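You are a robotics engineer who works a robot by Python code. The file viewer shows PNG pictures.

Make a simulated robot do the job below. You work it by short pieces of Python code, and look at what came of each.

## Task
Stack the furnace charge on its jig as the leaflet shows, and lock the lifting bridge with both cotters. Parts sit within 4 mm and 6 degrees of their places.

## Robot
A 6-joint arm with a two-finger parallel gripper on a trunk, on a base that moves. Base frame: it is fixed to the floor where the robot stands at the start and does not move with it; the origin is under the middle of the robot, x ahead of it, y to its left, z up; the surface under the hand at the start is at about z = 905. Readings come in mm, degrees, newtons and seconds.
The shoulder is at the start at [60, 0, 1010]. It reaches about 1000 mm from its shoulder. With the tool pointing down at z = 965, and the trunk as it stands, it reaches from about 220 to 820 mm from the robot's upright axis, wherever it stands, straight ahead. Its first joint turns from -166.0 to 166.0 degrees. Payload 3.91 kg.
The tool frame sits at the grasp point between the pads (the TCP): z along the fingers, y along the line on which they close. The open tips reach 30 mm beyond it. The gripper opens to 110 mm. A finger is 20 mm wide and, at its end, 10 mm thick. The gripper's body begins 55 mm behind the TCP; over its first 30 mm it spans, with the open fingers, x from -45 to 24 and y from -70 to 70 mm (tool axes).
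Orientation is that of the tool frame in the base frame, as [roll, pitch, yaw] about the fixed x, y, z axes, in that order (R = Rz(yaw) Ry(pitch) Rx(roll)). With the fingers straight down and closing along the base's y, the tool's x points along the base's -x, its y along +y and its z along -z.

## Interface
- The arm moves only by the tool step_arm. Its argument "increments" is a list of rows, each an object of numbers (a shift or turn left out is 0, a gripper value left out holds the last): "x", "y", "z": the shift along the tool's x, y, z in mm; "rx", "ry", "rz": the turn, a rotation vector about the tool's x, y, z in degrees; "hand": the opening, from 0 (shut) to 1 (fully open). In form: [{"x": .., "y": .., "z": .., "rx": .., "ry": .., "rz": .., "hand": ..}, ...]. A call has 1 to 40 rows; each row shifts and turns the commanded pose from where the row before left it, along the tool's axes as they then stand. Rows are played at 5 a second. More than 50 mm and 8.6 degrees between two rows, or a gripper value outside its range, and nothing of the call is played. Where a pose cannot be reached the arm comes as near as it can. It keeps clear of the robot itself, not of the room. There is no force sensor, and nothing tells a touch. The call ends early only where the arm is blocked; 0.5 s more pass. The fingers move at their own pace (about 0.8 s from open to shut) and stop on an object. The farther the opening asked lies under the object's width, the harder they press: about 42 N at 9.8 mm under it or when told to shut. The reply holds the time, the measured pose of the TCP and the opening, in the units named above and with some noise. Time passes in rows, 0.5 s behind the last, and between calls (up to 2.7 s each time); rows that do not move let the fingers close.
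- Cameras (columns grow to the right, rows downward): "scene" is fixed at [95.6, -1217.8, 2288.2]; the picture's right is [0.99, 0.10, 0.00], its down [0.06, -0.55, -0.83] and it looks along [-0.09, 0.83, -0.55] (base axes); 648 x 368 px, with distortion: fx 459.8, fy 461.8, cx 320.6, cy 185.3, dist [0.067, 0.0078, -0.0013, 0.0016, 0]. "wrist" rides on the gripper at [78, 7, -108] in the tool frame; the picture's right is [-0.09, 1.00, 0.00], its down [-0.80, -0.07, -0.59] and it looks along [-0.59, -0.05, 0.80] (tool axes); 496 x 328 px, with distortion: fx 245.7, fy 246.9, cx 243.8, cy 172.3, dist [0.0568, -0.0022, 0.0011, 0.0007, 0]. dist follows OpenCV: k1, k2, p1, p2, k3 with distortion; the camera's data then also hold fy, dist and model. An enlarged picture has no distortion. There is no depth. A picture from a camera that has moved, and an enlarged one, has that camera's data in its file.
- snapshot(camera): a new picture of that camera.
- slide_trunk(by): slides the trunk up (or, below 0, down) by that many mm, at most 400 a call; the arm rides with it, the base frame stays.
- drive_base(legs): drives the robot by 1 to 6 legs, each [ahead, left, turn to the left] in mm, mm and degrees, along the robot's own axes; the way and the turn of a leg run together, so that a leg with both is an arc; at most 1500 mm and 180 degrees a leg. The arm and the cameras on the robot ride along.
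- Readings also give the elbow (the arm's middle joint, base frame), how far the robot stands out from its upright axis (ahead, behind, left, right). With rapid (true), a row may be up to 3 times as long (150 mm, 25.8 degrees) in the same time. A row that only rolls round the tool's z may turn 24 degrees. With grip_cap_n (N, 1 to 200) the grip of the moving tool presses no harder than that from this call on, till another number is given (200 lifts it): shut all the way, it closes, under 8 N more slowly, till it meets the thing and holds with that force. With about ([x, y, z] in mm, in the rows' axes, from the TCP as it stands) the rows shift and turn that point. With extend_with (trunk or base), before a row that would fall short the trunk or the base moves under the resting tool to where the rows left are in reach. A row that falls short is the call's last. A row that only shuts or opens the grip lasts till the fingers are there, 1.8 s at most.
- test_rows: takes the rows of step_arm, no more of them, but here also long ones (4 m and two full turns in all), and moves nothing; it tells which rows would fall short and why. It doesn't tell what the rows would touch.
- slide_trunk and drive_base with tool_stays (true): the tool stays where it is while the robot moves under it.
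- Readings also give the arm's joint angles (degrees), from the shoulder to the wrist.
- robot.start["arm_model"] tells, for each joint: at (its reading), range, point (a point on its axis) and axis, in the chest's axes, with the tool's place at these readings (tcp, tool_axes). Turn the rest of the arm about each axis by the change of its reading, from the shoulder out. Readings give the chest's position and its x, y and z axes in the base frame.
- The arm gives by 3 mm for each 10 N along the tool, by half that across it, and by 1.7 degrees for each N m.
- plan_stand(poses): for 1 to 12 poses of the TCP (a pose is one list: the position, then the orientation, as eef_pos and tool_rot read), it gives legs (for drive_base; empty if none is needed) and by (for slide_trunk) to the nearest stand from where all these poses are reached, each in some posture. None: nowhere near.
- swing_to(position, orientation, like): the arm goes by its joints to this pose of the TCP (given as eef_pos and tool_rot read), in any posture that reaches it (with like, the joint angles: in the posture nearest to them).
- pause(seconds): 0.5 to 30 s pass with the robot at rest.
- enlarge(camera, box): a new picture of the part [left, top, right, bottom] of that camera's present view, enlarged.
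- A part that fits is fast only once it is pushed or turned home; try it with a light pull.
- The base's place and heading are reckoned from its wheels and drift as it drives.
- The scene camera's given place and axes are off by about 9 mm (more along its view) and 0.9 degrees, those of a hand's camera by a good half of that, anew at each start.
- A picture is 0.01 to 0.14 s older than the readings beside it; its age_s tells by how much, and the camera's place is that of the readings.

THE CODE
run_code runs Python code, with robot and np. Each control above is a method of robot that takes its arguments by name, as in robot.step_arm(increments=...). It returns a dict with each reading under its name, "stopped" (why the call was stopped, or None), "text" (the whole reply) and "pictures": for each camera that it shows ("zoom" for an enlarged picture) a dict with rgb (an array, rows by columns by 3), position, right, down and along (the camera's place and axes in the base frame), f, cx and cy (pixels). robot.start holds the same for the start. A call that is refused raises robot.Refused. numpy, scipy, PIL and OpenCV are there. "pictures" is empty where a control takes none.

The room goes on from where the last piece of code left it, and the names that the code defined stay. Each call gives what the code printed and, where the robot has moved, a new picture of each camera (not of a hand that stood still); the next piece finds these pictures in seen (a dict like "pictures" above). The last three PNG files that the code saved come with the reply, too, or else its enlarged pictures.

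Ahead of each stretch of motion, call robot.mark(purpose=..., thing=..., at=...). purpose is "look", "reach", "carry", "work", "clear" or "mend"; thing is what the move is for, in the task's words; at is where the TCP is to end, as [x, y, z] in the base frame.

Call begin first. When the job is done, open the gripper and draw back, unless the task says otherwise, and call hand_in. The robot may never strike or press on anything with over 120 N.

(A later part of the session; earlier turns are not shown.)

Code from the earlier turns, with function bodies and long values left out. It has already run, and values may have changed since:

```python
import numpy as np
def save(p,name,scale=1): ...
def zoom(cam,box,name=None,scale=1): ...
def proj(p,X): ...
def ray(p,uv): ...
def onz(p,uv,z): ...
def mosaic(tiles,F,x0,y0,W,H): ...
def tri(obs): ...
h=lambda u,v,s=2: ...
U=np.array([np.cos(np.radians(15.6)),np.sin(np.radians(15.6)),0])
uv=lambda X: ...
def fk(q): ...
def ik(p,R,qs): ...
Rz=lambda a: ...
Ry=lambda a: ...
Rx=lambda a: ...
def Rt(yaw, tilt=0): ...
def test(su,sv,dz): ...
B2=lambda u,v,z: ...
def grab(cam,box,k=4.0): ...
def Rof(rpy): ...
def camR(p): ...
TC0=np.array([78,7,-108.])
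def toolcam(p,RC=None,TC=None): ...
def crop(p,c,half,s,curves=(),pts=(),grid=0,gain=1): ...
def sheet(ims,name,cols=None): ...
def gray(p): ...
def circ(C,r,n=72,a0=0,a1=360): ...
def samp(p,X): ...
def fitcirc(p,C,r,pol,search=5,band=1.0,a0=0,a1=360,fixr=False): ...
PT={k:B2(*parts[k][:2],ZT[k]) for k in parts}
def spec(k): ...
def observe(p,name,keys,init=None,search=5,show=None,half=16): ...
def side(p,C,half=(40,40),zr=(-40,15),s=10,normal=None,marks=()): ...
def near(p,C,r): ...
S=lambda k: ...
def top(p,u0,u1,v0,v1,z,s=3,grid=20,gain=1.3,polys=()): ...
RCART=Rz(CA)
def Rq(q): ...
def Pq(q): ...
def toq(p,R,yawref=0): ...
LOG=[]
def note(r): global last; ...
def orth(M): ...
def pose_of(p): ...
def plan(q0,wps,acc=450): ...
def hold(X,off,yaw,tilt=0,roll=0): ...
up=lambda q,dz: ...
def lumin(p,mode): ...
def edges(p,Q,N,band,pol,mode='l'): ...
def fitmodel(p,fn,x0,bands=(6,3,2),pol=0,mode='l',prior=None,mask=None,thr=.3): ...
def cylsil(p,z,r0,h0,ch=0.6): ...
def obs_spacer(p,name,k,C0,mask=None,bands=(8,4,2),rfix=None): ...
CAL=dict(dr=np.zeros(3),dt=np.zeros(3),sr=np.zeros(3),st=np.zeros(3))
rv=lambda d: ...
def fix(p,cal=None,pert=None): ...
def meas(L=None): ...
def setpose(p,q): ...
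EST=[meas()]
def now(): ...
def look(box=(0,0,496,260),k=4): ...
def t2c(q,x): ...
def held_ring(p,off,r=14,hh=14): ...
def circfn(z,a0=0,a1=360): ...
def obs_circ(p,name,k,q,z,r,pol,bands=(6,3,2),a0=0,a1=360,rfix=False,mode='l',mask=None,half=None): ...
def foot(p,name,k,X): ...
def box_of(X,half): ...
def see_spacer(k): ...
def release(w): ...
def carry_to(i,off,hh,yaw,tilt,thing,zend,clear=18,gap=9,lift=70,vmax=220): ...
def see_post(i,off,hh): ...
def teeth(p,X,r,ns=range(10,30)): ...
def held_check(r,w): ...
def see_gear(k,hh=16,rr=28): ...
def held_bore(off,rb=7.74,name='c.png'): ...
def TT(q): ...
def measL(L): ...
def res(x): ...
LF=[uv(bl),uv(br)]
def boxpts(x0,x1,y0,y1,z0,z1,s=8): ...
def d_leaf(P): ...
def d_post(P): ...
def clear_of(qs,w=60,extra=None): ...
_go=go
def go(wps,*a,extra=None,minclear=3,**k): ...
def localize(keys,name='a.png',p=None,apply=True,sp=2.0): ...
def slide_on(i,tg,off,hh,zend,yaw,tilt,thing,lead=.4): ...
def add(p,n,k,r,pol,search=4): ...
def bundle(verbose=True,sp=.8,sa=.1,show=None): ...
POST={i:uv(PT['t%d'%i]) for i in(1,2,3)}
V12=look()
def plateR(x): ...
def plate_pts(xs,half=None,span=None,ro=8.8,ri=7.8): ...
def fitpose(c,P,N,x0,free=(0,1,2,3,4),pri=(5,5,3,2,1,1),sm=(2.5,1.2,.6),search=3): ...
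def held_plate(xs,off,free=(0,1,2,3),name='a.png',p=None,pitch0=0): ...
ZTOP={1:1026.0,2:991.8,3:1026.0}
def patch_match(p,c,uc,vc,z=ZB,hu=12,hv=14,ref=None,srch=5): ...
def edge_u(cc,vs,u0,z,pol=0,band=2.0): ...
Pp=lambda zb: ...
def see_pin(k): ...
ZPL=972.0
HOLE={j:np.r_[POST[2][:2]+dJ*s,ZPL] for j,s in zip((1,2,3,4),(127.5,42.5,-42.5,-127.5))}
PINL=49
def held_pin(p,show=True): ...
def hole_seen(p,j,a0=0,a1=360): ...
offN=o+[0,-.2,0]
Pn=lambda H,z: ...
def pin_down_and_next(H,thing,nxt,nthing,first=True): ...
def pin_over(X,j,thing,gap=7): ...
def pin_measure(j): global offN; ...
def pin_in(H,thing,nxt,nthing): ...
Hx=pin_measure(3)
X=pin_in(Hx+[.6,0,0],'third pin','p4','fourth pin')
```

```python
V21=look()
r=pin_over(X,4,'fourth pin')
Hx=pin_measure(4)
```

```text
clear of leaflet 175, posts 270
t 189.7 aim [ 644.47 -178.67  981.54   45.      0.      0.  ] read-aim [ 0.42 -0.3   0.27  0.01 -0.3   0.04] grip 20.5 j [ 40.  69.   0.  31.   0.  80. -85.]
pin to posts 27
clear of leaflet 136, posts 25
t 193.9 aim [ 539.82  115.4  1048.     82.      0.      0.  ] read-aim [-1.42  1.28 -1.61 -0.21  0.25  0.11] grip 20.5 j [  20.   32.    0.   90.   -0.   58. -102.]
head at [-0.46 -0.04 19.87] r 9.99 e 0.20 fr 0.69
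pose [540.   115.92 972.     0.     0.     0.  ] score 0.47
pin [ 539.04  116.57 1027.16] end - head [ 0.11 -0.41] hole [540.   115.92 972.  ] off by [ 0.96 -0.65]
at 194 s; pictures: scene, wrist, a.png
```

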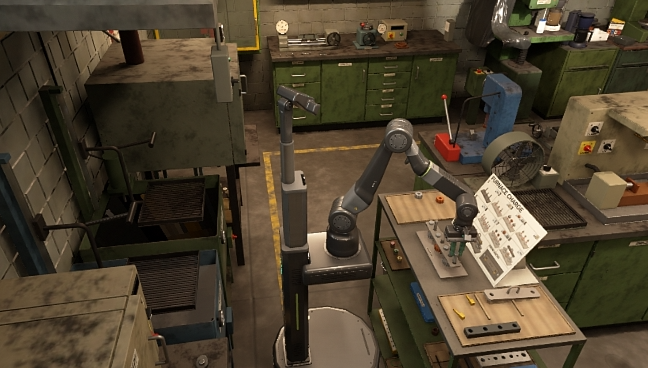

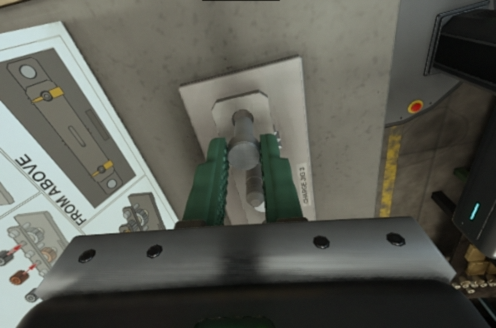

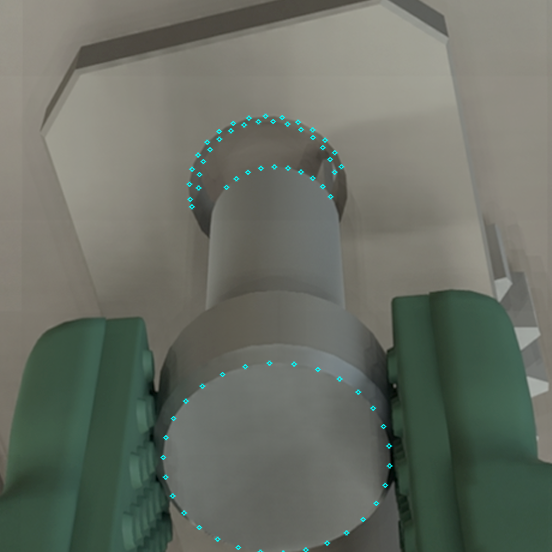

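```python
pin_in(Hx+[0,0,0],'fourth pin',None,None)
q=now();OFFI=np.array([0,0,16.0])
gI=hold(uv(PT['P1']),OFFI,77.4,0)
robot.mark(purpose='reach',thing='first grey pinion',at=list(Pq(gI)))
w1=up(q,88);w2=np.array([560,450,w1[2]-4,80,0,0]);w3=up(gI,95)
r=go([(w1,200,22,None),(w2,220,70,54),(w3,220,50,None),(up(gI,26),120,0,None)],minclear=8)
X=see_gear('P1',22,20)
zoom('scene',[405,205,480,270],'c.png',1)
```

```text
clear of leaflet 144, posts 25
t 195.0 aim [ 539.7   115.51 1031.87   82.      0.      0.  ] read-aim [-0.48  0.97  0.19 -0.21  0.1   0.18] grip 20.5 j [  20.   34.    0.   90.   -0.   56. -102.]
head at [-0.41 -0.03 19.8 ] r 10.00 e 0.17 fr 0.67
clear of leaflet 131, posts 25
t 196.3 aim [ 539.7   115.51 1004.17   82.      0.      0.  ] read-aim [-0.32 -0.01  0.3   0.16 -0.06  0.01] grip 20.5 j [  20.   37.    0.   92.    0.   52. -102.]
clear of leaflet 125, posts 27
t 202.1 aim [585.16 660.96 976.19  77.4    0.     0.  ] read-aim [-2.3  -0.15 -2.76  0.27 -0.04  0.12] grip 53.6 j [-41.  48.   0.  76.   0.  56. -36.]
None P1 [586.04 661.61 934.19] r 7.83 e 0.08 fr 1.00
map [585.2 661.  934.2] (14, np.float64(0.2), np.float64(0.2))
at 202 s; pictures: scene, wrist, b.png, a.png, c.png
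```

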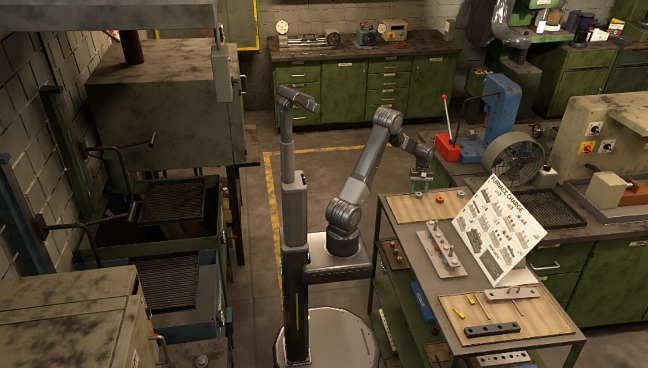

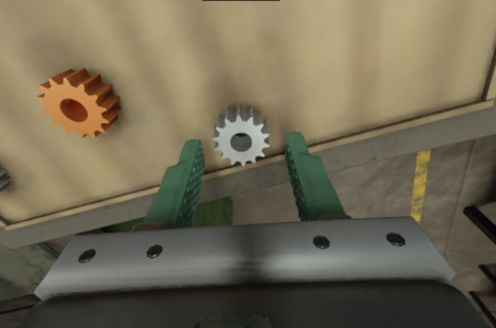

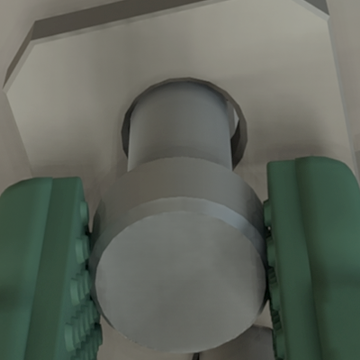

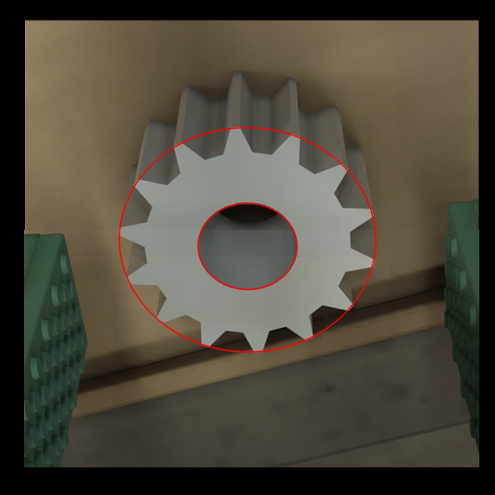

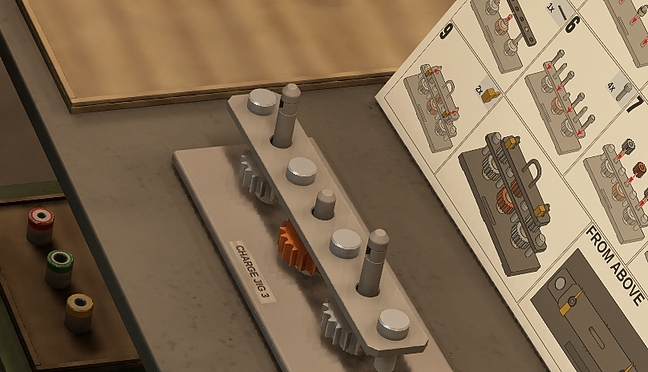

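```python
def nearer(X,dz):
    c=t2c(now(),TC0+CAL['dt']);return X+(c-X)*dz/(c[2]-X[2])
def pinion_over(X,yaw,i,thing,YI=57.8,via=None):
    gI=hold(X,OFFI,yaw,0)
    r=go([(gI,60,0,None)],post=[{'hand':0}])
    o=held_bore(OFFI,7.77);w=r['grip_width']
    assert 35<w<41 and np.linalg.norm(o-OFFI)<3.5
    q=now();zb=max(ZTOP[i]+54,1046);hov=hold([POST[i][0],POST[i][1],zb+22],o,YI,0)
    robot.mark(purpose='carry',thing=thing,at=list(Pq(hold([POST[i][0],POST[i][1],ZPL+22],o,YI,0))))
    zf=max(hov[2],hold([0,0,1026+22+24],o,YI,0)[2])
    wp=[(up(q,75),220,55,None)]
    m=np.r_[via if via is not None else (q[:2]+hov[:2])/2,zf-8,(yaw+YI)/2,0,0];wp.append((m,220,80,None))
    wp+=[(np.r_[hov[0]+1,hov[1]+30,zf+5,YI,0,0],220,25,None),(hov,150,0,None)]
    PIN=boxpts(-20,20,-20,20,16,38,5)
    qs=plan(q,wp)[1];qq=np.concatenate([np.linspace(a,b,5) for a,b in zip(qs,qs[1:])])
    dp=min(d_post(q_[:3]+PIN@(RCART.T@Rq(q_)).T) for q_ in qq);print('part to posts %.0f'%dp);assert dp>10
    r=go(wp,minclear=15)
    return o,w
offI,wI=pinion_over(nearer(X,.9),77.3,1,'first grey pinion')
p,dx=localize({'t1':(3.7,-1)})
print(t2c(now(),offI),POST[1])
```

```text
clear of leaflet 186, posts 224
t 204.2 aim [585.87 661.12 951.09  77.3    0.     0.  ] read-aim [-0.55 -0.34  0.16 -0.07  0.32  0.11] grip 37.4 j [-41.  50.   0.  76.  -0.  54. -36.]
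held [-0.4  -0.05 16.53] r 7.72 e 0.08 fr 1.00
part to posts 55
clear of leaflet 160, posts 64
t 207.7 aim [ 538.44  327.69 1118.53   57.8     0.      0.  ] read-aim [ 1.37 -2.58 -1.01  0.21  0.11 -0.04] grip 37.4 j [ -7.  21.   0.  94.  -0.  65. -51.]
None t1 [ 538.74  330.65 1026.07] r 3.71 e 0.36 fr 0.68
pose correction [ 0.16 -2.33 -0.79  0.    0.01 -0.01] res [-0.07 -0.08]
[ 539.7  324.1 1100.6] [ 538.7  328.  1026.1]
at 208 s; pictures: scene, wrist, a.png
```

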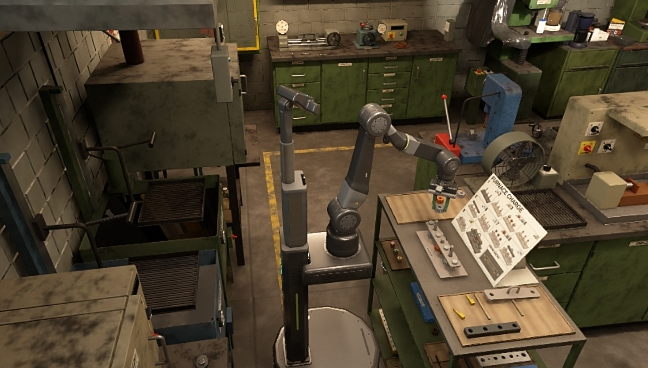

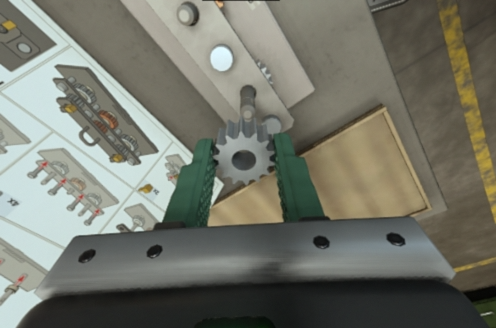

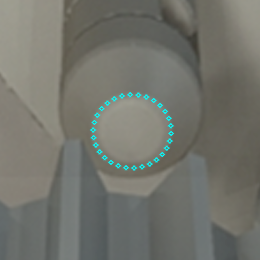

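```python
p,dx=localize({'t1':(3.7,-1),'t2':(4.1,-1)},p=p,name=None)
c=fix(setpose(dict(p),now()))
PT['q2']=B2(*HOLE[2][:2],ZPL+12)
C,r_,e,fr=fitcirc(c,PT['q2'],10,-1,3,.6);print(uv(C),r_,e,fr);PT['q2']=C
YI=57.8
Pi=lambda i,zb:hold([POST[i][0],POST[i][1],zb+22],offI,YI,0)
r=go([(Pi(1,ZTOP[1]+14),110,3,None),(Pi(1,ZTOP[1]+5),60,0,None)])
p=look();c=fix(p)
for k,rr in (('q2',10),):
    C,r_,e,fr=fitcirc(c,PT[k],rr,-1,3,.6);print(k,uv(C)-uv(PT[k]),r_,e,fr)
save(p,'a.png',.5)
```

```text
None t1 [ 538.74  330.65 1026.07] r 3.71 e 0.36 fr 0.68
None t2 [538.91 245.3  991.82] r 4.21 e 0.13 fr 1.00
pose correction [ 0.19 -2.35 -0.67  0.07  0.01 -0.04] res [ 0.41 -0.38 -0.45  0.28]
[537.2 285.6 984. ] 9.974208681835085 0.024009705308460916 1.0
clear of leaflet 158, posts 18
t 208.8 aim [ 538.44  327.69 1069.53   57.8     0.      0.  ] read-aim [ 0.52  1.57  2.73 -0.27 -0.34  0.02] grip 37.4 j [ -8.  24.   0.  98.   0.  58. -50.]
q2 [ 0.3 -1.6  0. ] 9.907930526126068 0.01797679573788713 1.0
at 209 s; pictures: scene, wrist, a.png
```

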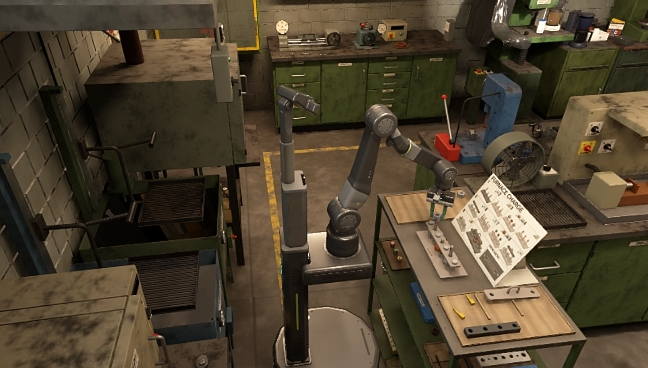

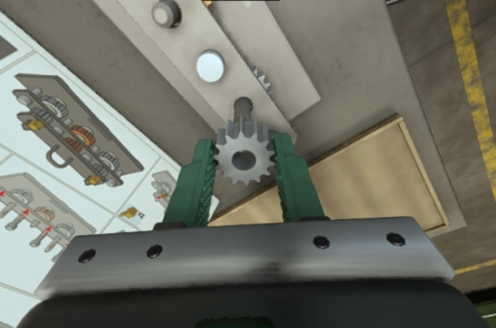

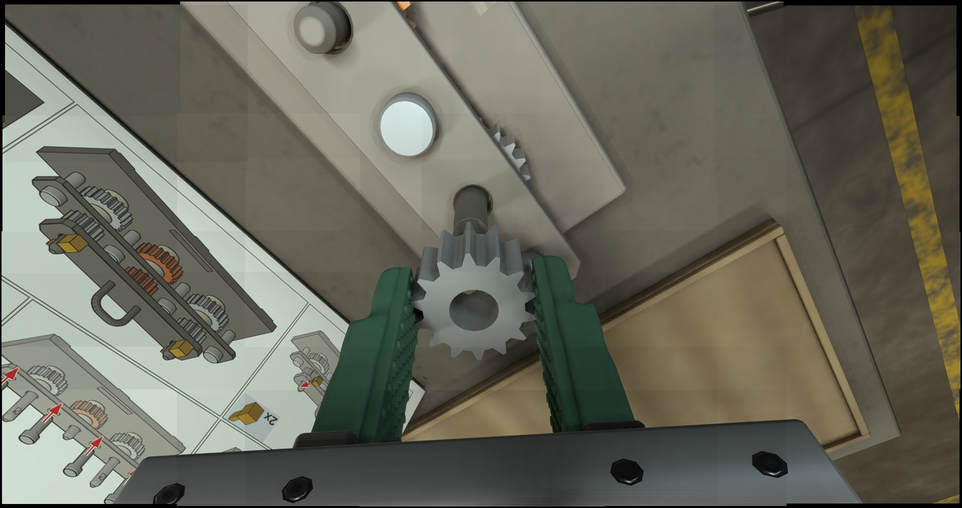

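```python
EST[0]=now()+[-.2,.7,.6,0,0,0]
def pinion_down(i,thing,first=()):
    w=list(first)+[(Pi(i,ZTOP[i]+2),60 if first else 30,2,None),(Pi(i,max(ZTOP[i]-9,ZPL+9)),35,3,None)]
    if i!=2: w.append((Pi(i,ZPL+8),90,3,None))
    w.append((Pi(i,ZPL+.4),30,0,None))
    r=go(w);held_check(r,wI)
    G=look((170,80,330,220),4);save(G,'b.png',.7)
    robot.mark(purpose='clear',thing=thing,at=list(Pq(up(now(),70))))
    release(52)
pinion_down(1,'first grey pinion')
q=now()
gI=hold(uv(PT['PO']),OFFI,63.2,0)
robot.mark(purpose='reach',thing='orange pinion',at=list(Pq(gI)))
w1=up(q,80);w2=np.array([600,480,w1[2]-6,61,0,0]);w3=up(gI,85)
r=go([(w1,200,20,None),(w2,220,70,None),(w3,220,45,None),(up(gI,26),120,0,None)],minclear=8)
X=see_gear('PO',22,20)
zoom('scene',[405,205,480,270],'c.png',1)
```

```text
clear of leaflet 129, posts 12
t 210.4 aim [ 538.44  327.69 1010.93   57.8     0.      0.  ] read-aim [-0.7   0.14 -0.88 -0.29 -0.33 -0.02] grip 37.4 j [ -7.  30.   0. 102.   0.  48. -50.]
clear of leaflet 95, posts 19
t 215.1 aim [678.96 608.51 976.14  63.2    0.     0.  ] read-aim [ 0.18  4.74  0.07 -0.17  0.12 -0.17] grip 52.5 j [-32.  54.   0.  64.  -0.  62. -31.]
None PO [678.57 607.55 934.14] r 7.77 e 0.07 fr 1.00
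map [679.  608.5 934.1] (14, np.float64(11.7), np.float64(0.22))
at 215 s; pictures: scene, wrist, b.png, a.png, c.png
```

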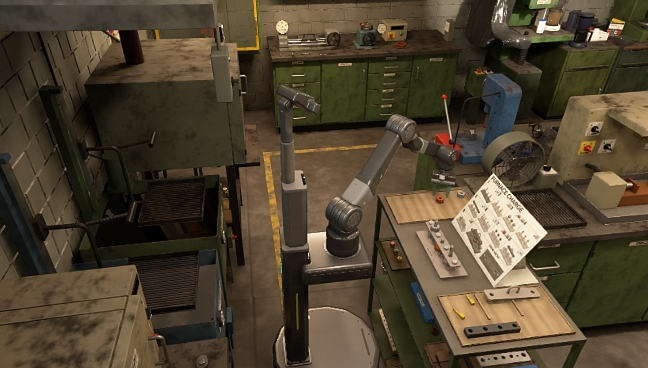

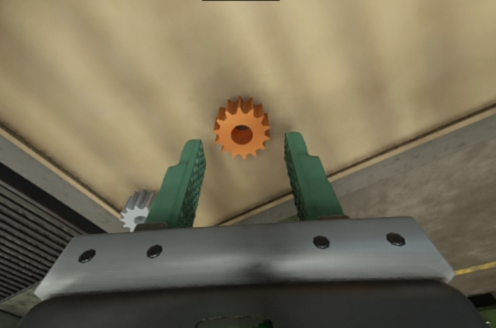

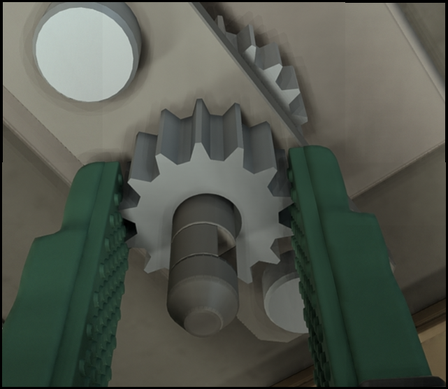

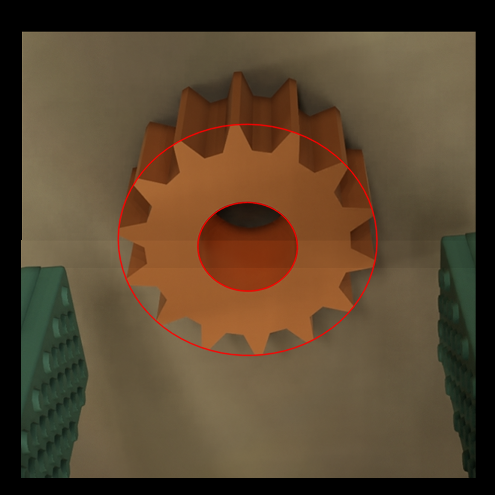

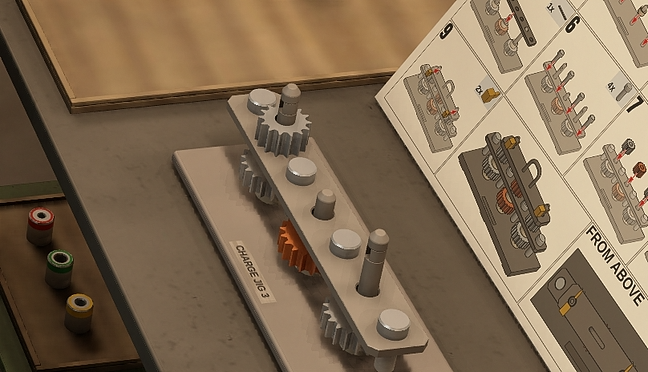

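```python
MOVES=[]
_plan=plan
_go2=_go
def _go(wps,*a,**k):
    qs=plan(now(),wps)[1];r=_go2(wps,*a,**k)
    if not k.get('dry'): MOVES.append((qs,meas(),np.array(r['joint angles'])))
    return r
offI,wI=pinion_over(X+[0,-.5,0],63.1,2,'orange pinion',via=[590,430])
p,dx=localize({'t2':(4.1,-1),'t3':(3.7,-1)})
print(t2c(now(),offI),POST[2])
```

```text
clear of leaflet 103, posts 200
t 216.9 aim [678.57 607.05 950.14  63.1    0.     0.  ] read-aim [ 0.2  -0.01 -0.91  0.    0.11 -0.07] grip 37.7 j [-32.  56.   0.  65.  -0.  60. -31.]
held [-1.55 -0.1  15.15] r 7.85 e 0.08 fr 1.00
part to posts 22
clear of leaflet 87, posts 31
t 220.5 aim [ 538.3   241.65 1083.15   57.8     0.      0.  ] read-aim [ 0.15 -0.29  0.23  0.1  -0.05  0.37] grip 37.7 j [  5.  25.   0.  95.   0.  61. -63.]
None t2 [538.78 244.25 991.82] r 4.23 e 0.24 fr 0.83
None t3 [ 539.08  159.07 1025.9 ] r 3.77 e 0.14 fr 0.92
pose correction [ 0.46 -1.29 -0.13  0.    0.   -0.01] res [-0.04 -0.02 -0.01 -0.01]
[ 539.7  241.5 1068. ] [539.2 242.9 991.8]
at 221 s; pictures: scene, wrist, a.png
```

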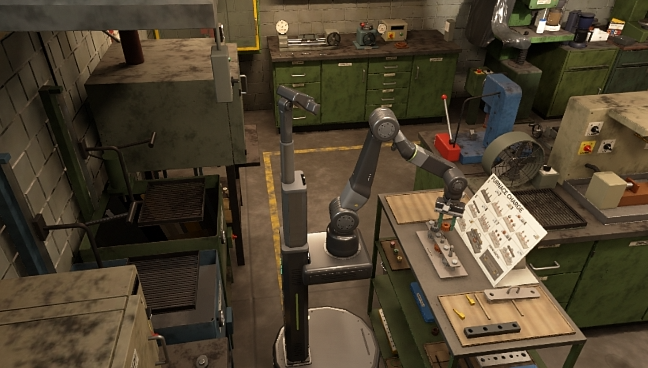

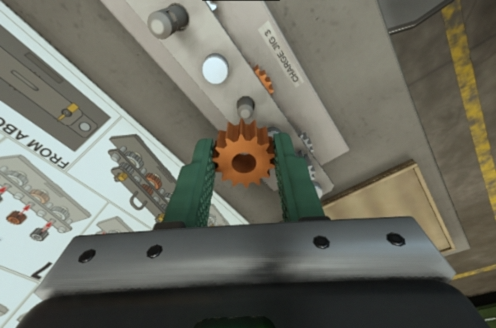

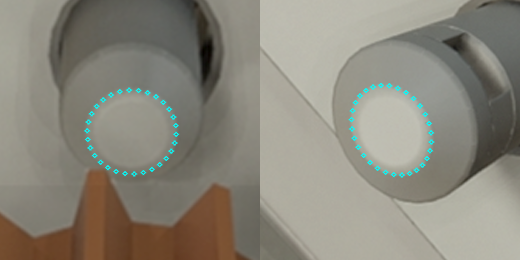

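```python
EST[0]=now()+[.1,.7,0,0,0,0]
pinion_down(2,'orange pinion',first=[(Pi(2,ZTOP[2]+12),110,3,None)])
q=now()
gI=hold(uv(PT['P2']),OFFI,62.8,0)
robot.mark(purpose='reach',thing='second grey pinion',at=list(Pq(gI)))
w1=up(q,80);w2=np.array([610,490,w1[2]-4,60,0,0]);w3=up(gI,80);w3[0]-=8
r=go([(w1,200,20,None),(w2,220,90,None),(w3,220,45,None),(up(gI,26),120,0,None)],minclear=8)
X=see_gear('P2',22,20)
zoom('scene',[405,205,480,270],'c.png',1)
```

```text
clear of leaflet 128, posts 12
t 222.4 aim [ 538.3   241.65 1009.55   57.8     0.      0.  ] read-aim [-0.42 -0.02  0.76  0.06 -0.31 -0.1 ] grip 37.7 j [  4.  31.   0. 100.   0.  48. -63.]
clear of leaflet 68, posts 19
t 227.8 aim [802.17 636.1  976.1   62.8    0.     0.  ] read-aim [-0.02 -0.85  0.88  0.23  0.16 -0.23] grip 51.7 j [-29.  70.   0.  29.  -0.  81. -34.]
None P2 [802.05 635.58 934.1 ] r 7.79 e 0.08 fr 0.84
map [802.2 636.1 934.1] (14, np.float64(11.1), np.float64(0.18))
at 228 s; pictures: scene, wrist, b.png, a.png, c.png
```

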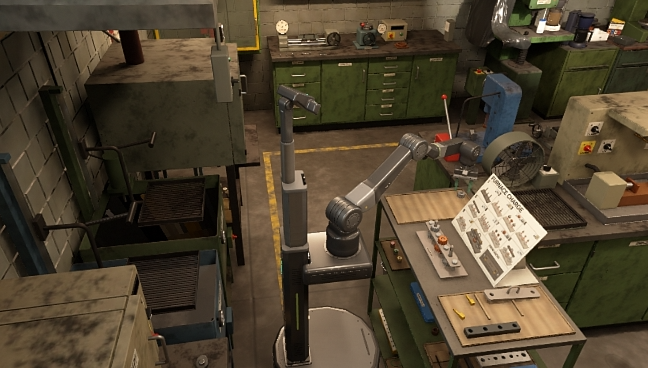

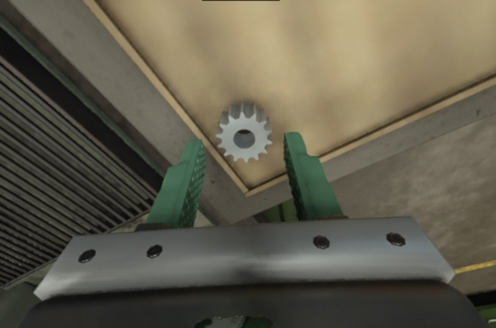

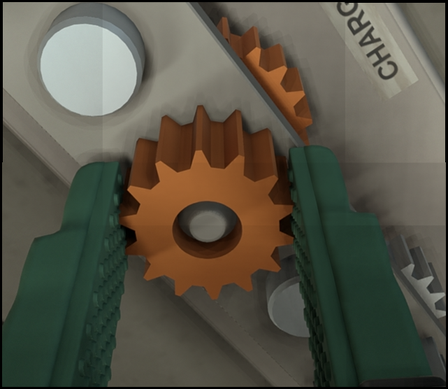

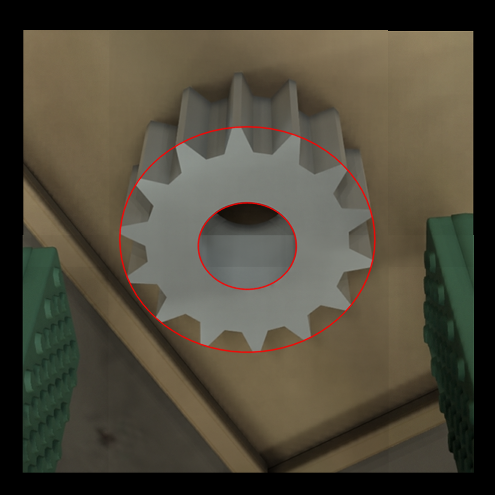

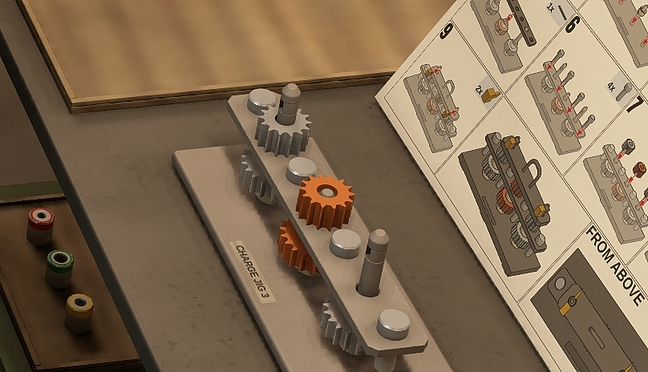

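```python
offI,wI=pinion_over(X,62.6,3,'second grey pinion',via=[580,480])
p,dx=localize({'t3':(3.7,-1)})
print(t2c(now(),offI),POST[3])
```

```text
clear of leaflet 87, posts 289
t 229.6 aim [802.05 635.58 950.1   62.6    0.     0.  ] read-aim [-0.47  0.65 -0.27 -0.06 -0.21 -0.06] grip 37.7 j [-28.  72.   0.  30.   0.  78. -34.]
held [-0.2  -0.08 15.39] r 7.82 e 0.10 fr 0.90
part to posts 51
clear of leaflet 72, posts 60
t 234.2 aim [ 539.33  157.66 1117.39   57.8     0.      0.  ] read-aim [-2.76 -2.51 -0.77 -0.01 -0.02  0.05] grip 37.7 j [ 16.  25.   0.  88.   0.  67. -73.]
None t3 [ 540.02  159.96 1025.9 ] r 3.76 e 0.27 fr 0.63
pose correction [-0.31 -1.87 -0.75 -0.    0.01 -0.  ] res [-0.04 -0.08]
[ 537.5  154.4 1100.8] [ 539.5  157.8 1025.9]
at 234 s; pictures: scene, wrist, a.png
```

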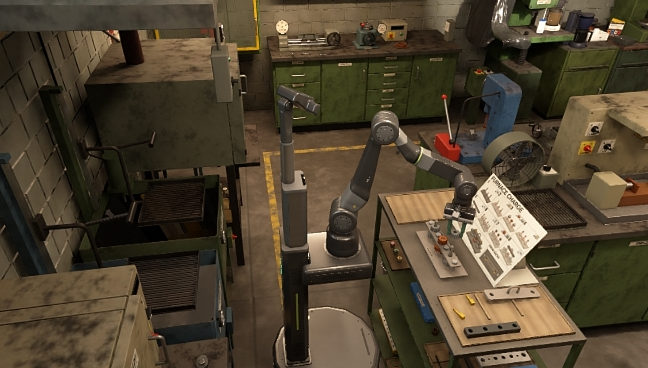

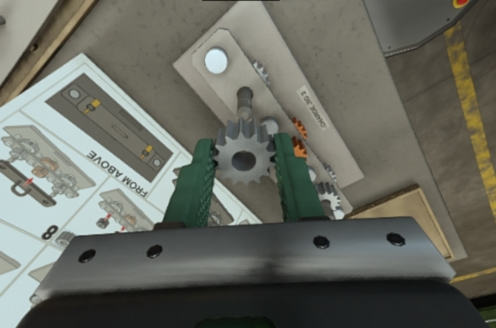

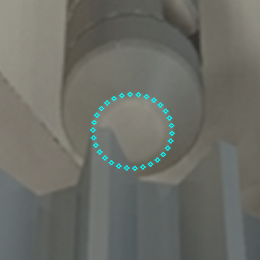

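```python
c=fix(setpose(dict(p),now()))
C,r_,e,fr=fitcirc(c,B2(*HOLE[4][:2],ZPL+12),10,-1,3,.6);print(uv(C),r_,e,fr);PT['q4']=C
EST[0]=now()+[.6,1.3,.5,0,0,0]
r=go([(Pi(3,ZTOP[3]+14),110,3,None),(Pi(3,ZTOP[3]+5),60,0,None)])
p=look();c=fix(p)
C,r_,e,fr=fitcirc(c,PT['q4'],10,-1,3,.6);d=uv(C)-uv(PT['q4']);print(d,r_,e,fr,'pinion off post by',t2c(now(),offI)-d-POST[3])
```

```text
[539.9 114.9 984. ] 9.950949918008195 0.018676411118715208 1.0
clear of leaflet 157, posts 17
t 235.4 aim [ 539.33  157.66 1068.39   57.8     0.      0.  ] read-aim [ 0.54  1.36 -0.63  0.01 -0.01  0.01] grip 37.7 j [ 15.  29.   0.  92.   0.  60. -73.]
[0.3 1.  0. ] 9.987712517839768 0.020479220463003323 1.0 pinion off post by [-0.1 -0.5 26.9]
at 235 s; pictures: scene, wrist, 1217_zoom.png, 1218_zoom.png, 1219_zoom.png
```

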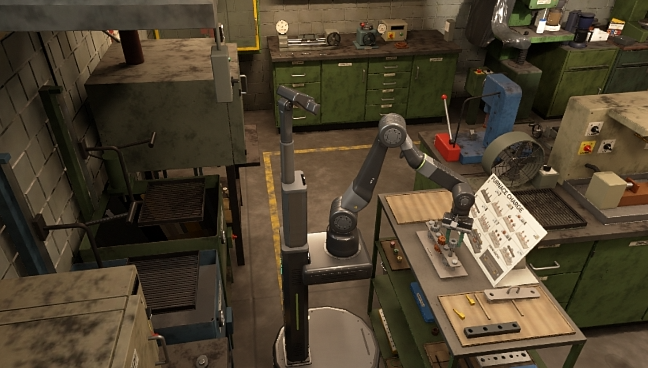

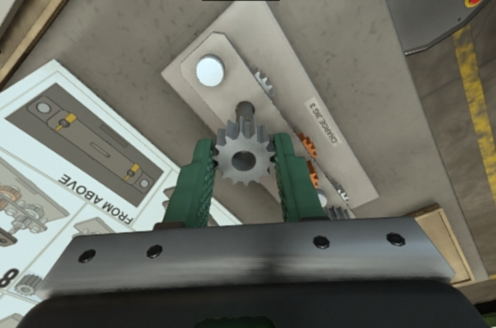

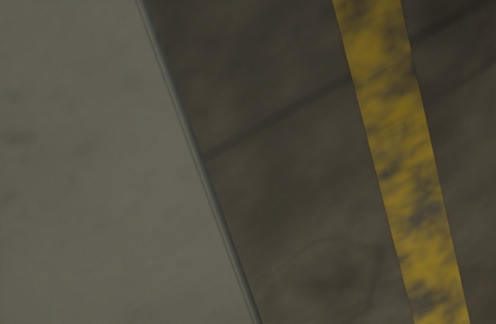

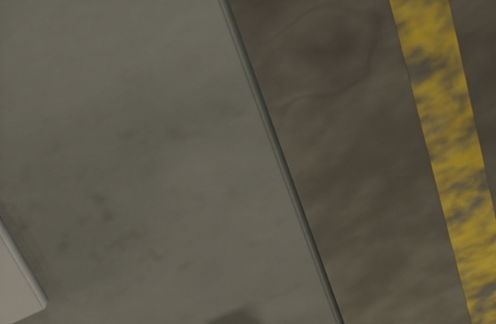

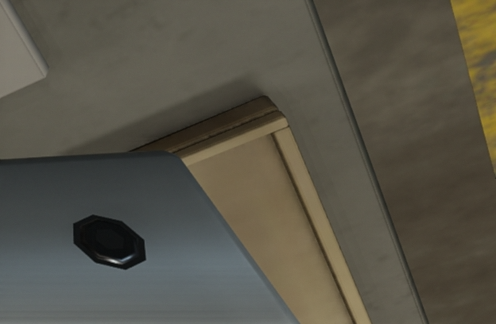

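```python
pinion_down(3,'second grey pinion')
HS=grab('scene',[415,185,500,275],6);c=fix(HS);q=now()
def wire(x0,x1,y0,y1,z0,z1):
    P=np.array([[x,y,z] for z in(z0,z1) for x,y in((x0,y0),(x1,y0),(x1,y1),(x0,y1))],float)
    return [P[[0,1,2,3,0]],P[[4,5,6,7,4]]]+[P[[i,i+4]] for i in range(4)]
W_=lambda P:proj(c,Pq(q)+P@Rq(q).T)
cv=[W_(P) for b in((-24,24,-54,54,-72,-55),(-24,24,-61,61,-115,-76)) for P in wire(*b)]
sheet([crop(c,W_(np.array([0,0,-70.])),150,3.3,curves=cv)],'a.png')
c12=fix(V12)
print('leaflet corner',uv(onz(c12,np.array([1113,352])/.7,906.5)))
for k,pp,qq in (('V12',V12,(1003,592)),):
    d=ray(c12,np.array(qq)/.7);n=np.array([-(1167-906),827.5-677]);n=n/np.linalg.norm(n);N3=n[0]*U+np.array([0,0,n[1]])
    print(uv(c12['position']+d*((B2(677,0,906)-c12['position'])@N3)/(d@N3)))
```

```text
clear of leaflet 127, posts 12
t 237.0 aim [ 539.33  157.66 1009.79   57.8     0.      0.  ] read-aim [-0.62  2.06  0.43  0.03  0.06  0.04] grip 37.7 j [ 15.  34.   0.  95.  -0.  51. -73.]
leaflet corner [675.   24.1 906.5]
[715.  -22.5 971.8]
at 238 s; pictures: scene, wrist, b.png, a.png
```

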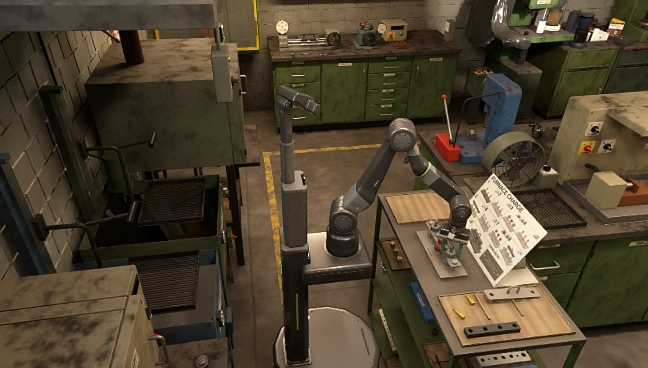

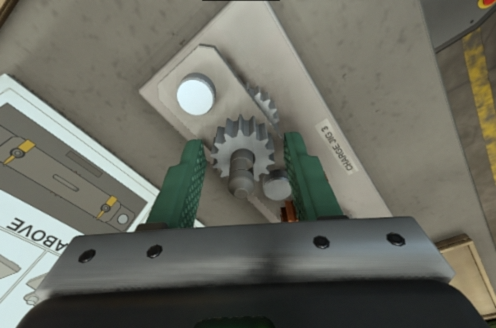

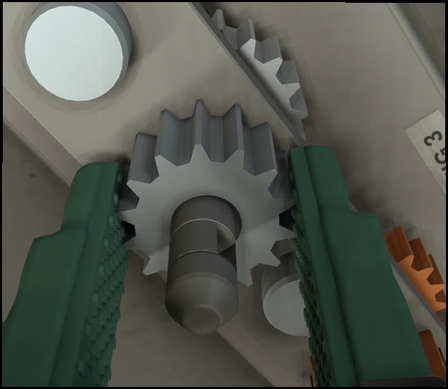

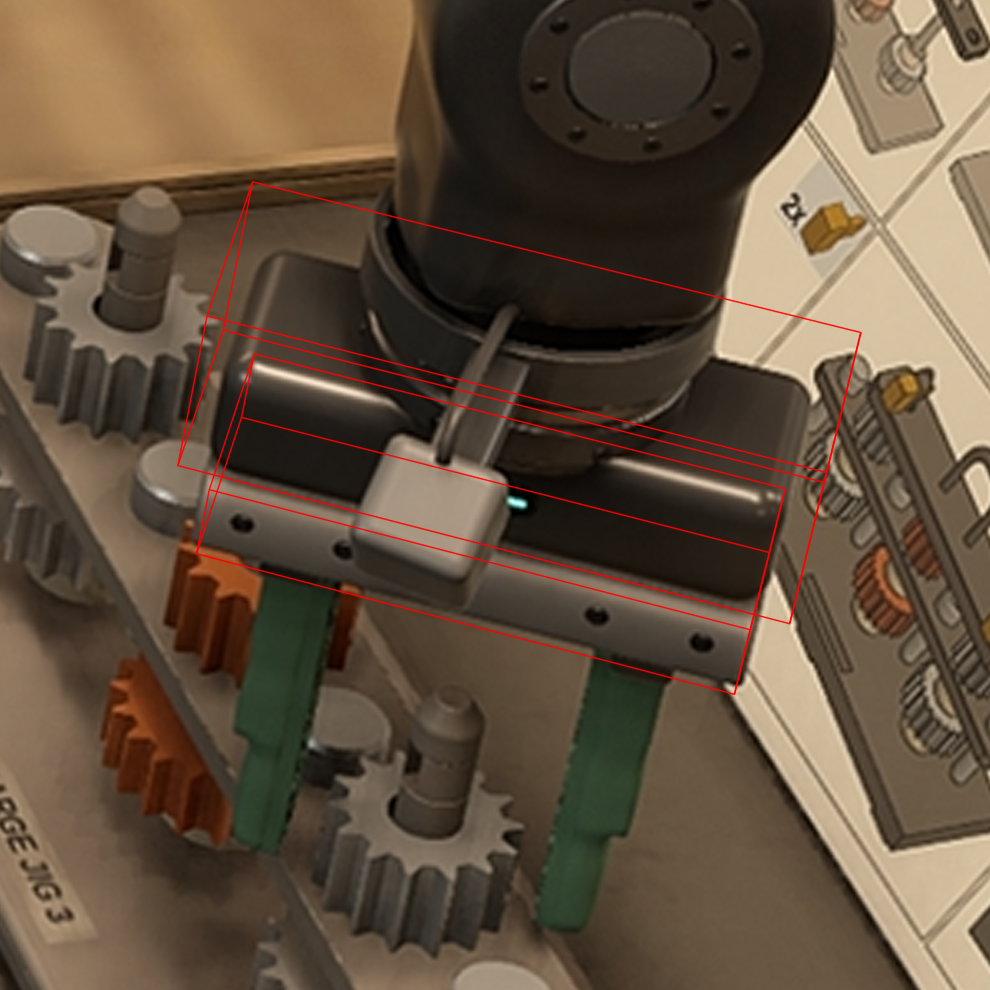

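```python
BODY=np.vstack([boxpts(-25,25,-57,57,-112,-55,6),boxpts(-46,-24,-35,35,-115,-70),boxpts(-45,45,-45,45,-250,-112,15),boxpts(66,106,-12,28,-138,-98)])
LF[1][1]=23.5
b1,b2=uv(PT['b1'])+[0,0,1],uv(PT['b2'])+[0,0,1];BC=(b1+b2)/2;d=b2-b1
yawB=np.degrees(np.arctan2(d[1],d[0]));pitB=np.degrees(np.arctan2(-d[2],np.hypot(*d[:2])));print(BC,yawB,pitB)
OFFB=np.array([0,0,21.]);TB=-14
gB=hold(BC,OFFB,yawB,TB);print(gB,clear_of([up(gB,30),gB],62))
q=now()
robot.mark(purpose='reach',thing='lifting bridge',at=list(Pq(gB)))
w1=up(q,72);w2=np.r_[640,0,w1[2]-4,18,-10,0];w3=up(gB,95)
r=go([(w1,200,20,None),(w2,220,60,61),(w3,200,30,None),(up(gB,28),100,0,None)],minclear=8,wide=True)
V22=look();save(V22,'a.png',.7)
zoom('scene',[470,235,560,315],'b.png',1.5)
zoom('scene',[405,205,480,270],'c.png',1)
```

```text
[717.7 -32.6 929.7] 0.23722219880720127 3.9756385411287134
[712.6 -32.6 950.1   0.2 -14.    0. ] (np.float64(11.005905066637105), np.float64(161.65277561979693))
clear of leaflet 11, posts 23
t 241.0 aim [712.63 -32.58 978.08   0.24 -14.     0.  ] read-aim [-0.42  2.24 -0.21  0.01 -0.26  0.23] grip 60.8 j [ 29.  58.   0.  54.   8.  56. -33.]
at 241 s; pictures: scene, wrist, a.png, b.png, c.png
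```

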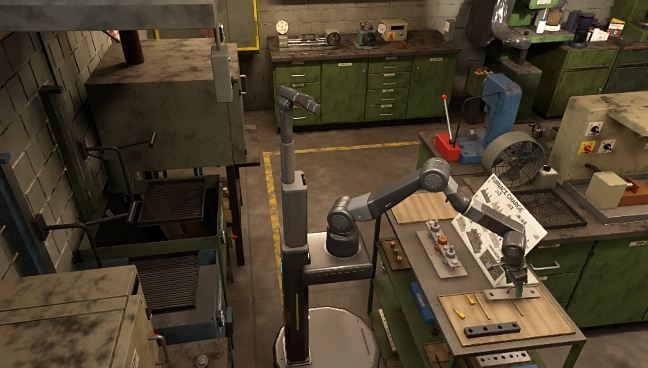

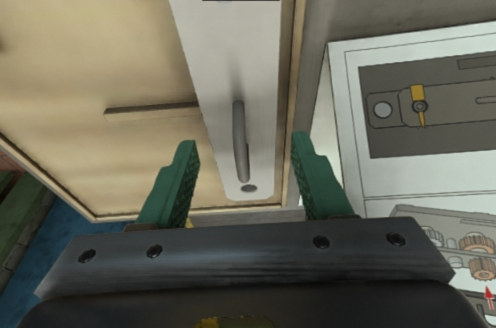

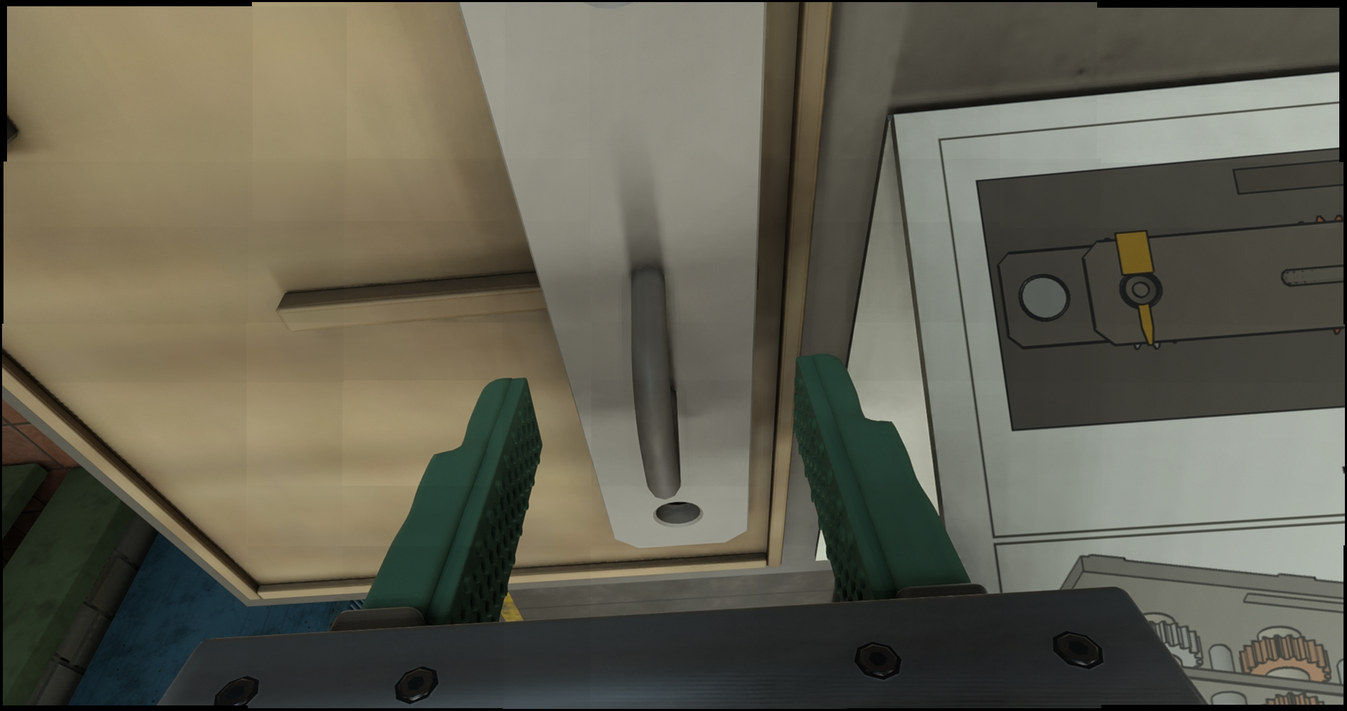

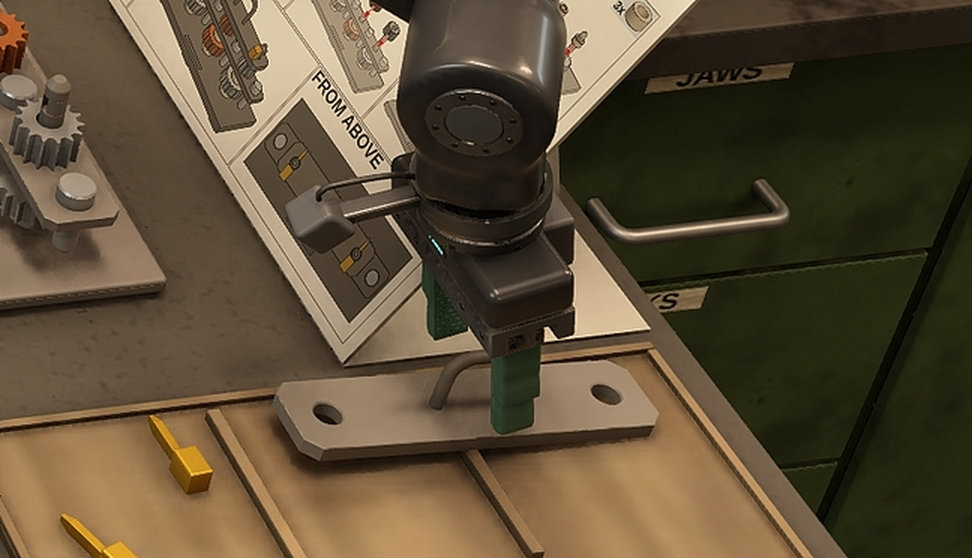

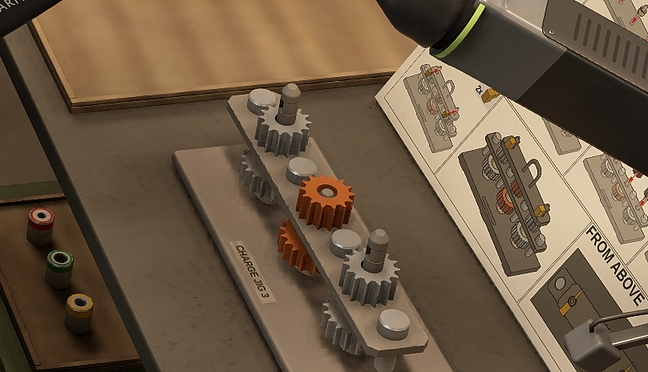

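```python
def bridge_model(w,xr=(-75,88),holes=(85,-85)):
    xs=np.arange(xr[0],xr[1],2.);P=[];N=[]
    for s in(-1,1):
        P.append(np.stack([xs,0*xs+s*w/2,0*xs],1));N.append(np.tile([0,-s,0],(len(xs),1)))
    a,b=plate_pts(holes);return np.vstack(P+[a]),np.vstack(N+[b])
def blue(c): d=dict(c);d['rgb']=np.repeat(np.asarray(c['rgb'])[...,2:3],3,2);return d
c=fix(V22)
for q_ in [(461,3),(615,538),(764,3),(748,528),(680,545)]:
    d=ray(c,np.array(q_)/.7);Rb=RCART@plateR([0,0,0,yawB,pitB,0]);n=Rb[:,2];X=c['position']+d*((RCART@BC-c['position'])@n)/(d@n);print(Rb.T@(X-RCART@BC))
def inpic(c,x,P,N,m=5):
    q_=proj(c,(x[:3]+P@plateR(x).T)@RCART.T);ok=(q_[:,1]>m)&(q_[:,1]<c['rgb'].shape[0]-m);return P[ok],N[ok]
x0=np.r_[BC,yawB,pitB,0]
for w in (49.6,50,50.4,52):
    P_,N_=inpic(c,x0,*bridge_model(w));xB,Q=fitpose(blue(c),P_,N_,x0,free=(0,1,2,3,4),pri=(4,4,3,1,.5,1))
    if w==50: xB50,Q50=xB,Q
sheet([crop(c,(900,400),(330,400),1,pts=Q50[::2],gain=1.2)],'a.png')
print('batten far edge',uv(onz(c,np.array([500,312])/.7,920)),'rim',uv(onz(c,np.array([783,340])/.7,917)))
```

```text
[-78.9 -24.4  -0. ]
[ 97.7 -24.1   0. ]
[-74.4  24.5  -0. ]
[96.7 25.1 -0. ]
[106.2  -0.5  -0. ]
pose [718.51 -32.53 928.47   0.37   3.73   0.  ] score 0.82
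pose [720.99 -32.61 927.15   0.34   3.97   0.  ] score 0.82
pose [722.87 -32.68 925.93   0.34   4.01   0.  ] score 0.81
pose [727.7  -32.88 921.75   0.4    3.56   0.  ] score 0.71
batten far edge [711.6 -72.3 920. ] rim [730.8   1.9 917. ]
at 241 s; pictures: a.png
```

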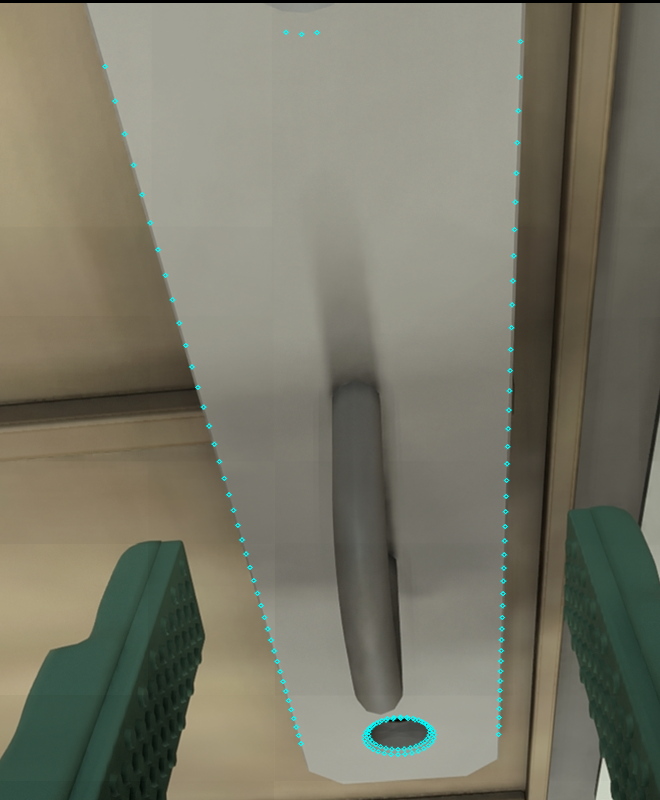

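```python
P_,N_=inpic(c,x0,*bridge_model(49.2));xB,Q=fitpose(blue(c),P_,N_,x0,free=(0,1,2,3,4),pri=(4,4,3,1,.5,1))
print('near hole rim seen at row 8/.7, model',proj(c,RCART@(xB[:3]+plateR(xB)@[-85+8.8,0,0])))
OFFB=np.array([1.0,0,23.3]);TB=-11
gB=hold([717.2,xB[1]-.4,929.6],OFFB,.3,TB)
r=go([(up(gB,10),60,4,None),(gB,35,0,None)],post=[{'hand':0}])
V23=look();c=fix(V23);q=now()
x0=np.r_[t2c(q,OFFB),.3,pitB,0]
P_,N_=inpic(c,x0,*bridge_model(49.2,xr=(-60,-12),holes=(85,)));xB,Q=fitpose(blue(c),P_,N_,x0,free=(0,1,2,3),pri=(3,3,2,1,.5,1))
save(V23,'a.png',.6)
zoom('scene',[480,260,560,315],'b.png',1.5)
```

```text
pose [716.94 -32.31 930.24   0.25   4.16   0.  ] score 0.83
near hole rim seen at row 8/.7, model [877.2   3.7]
clear of leaflet 9, posts 163
t 243.2 aim [713.74 -32.73 952.66   0.3  -11.     0.  ] read-aim [-0.38 -1.2  -0.77 -0.08  0.02  0.14] grip 49.7 j [ 28.  61.   0.  52.   6.  57. -32.]
pose [716.39 -32.96 930.87   0.29   3.98   0.  ] score 0.71
at 243 s; pictures: scene, wrist, a.png, b.png
```

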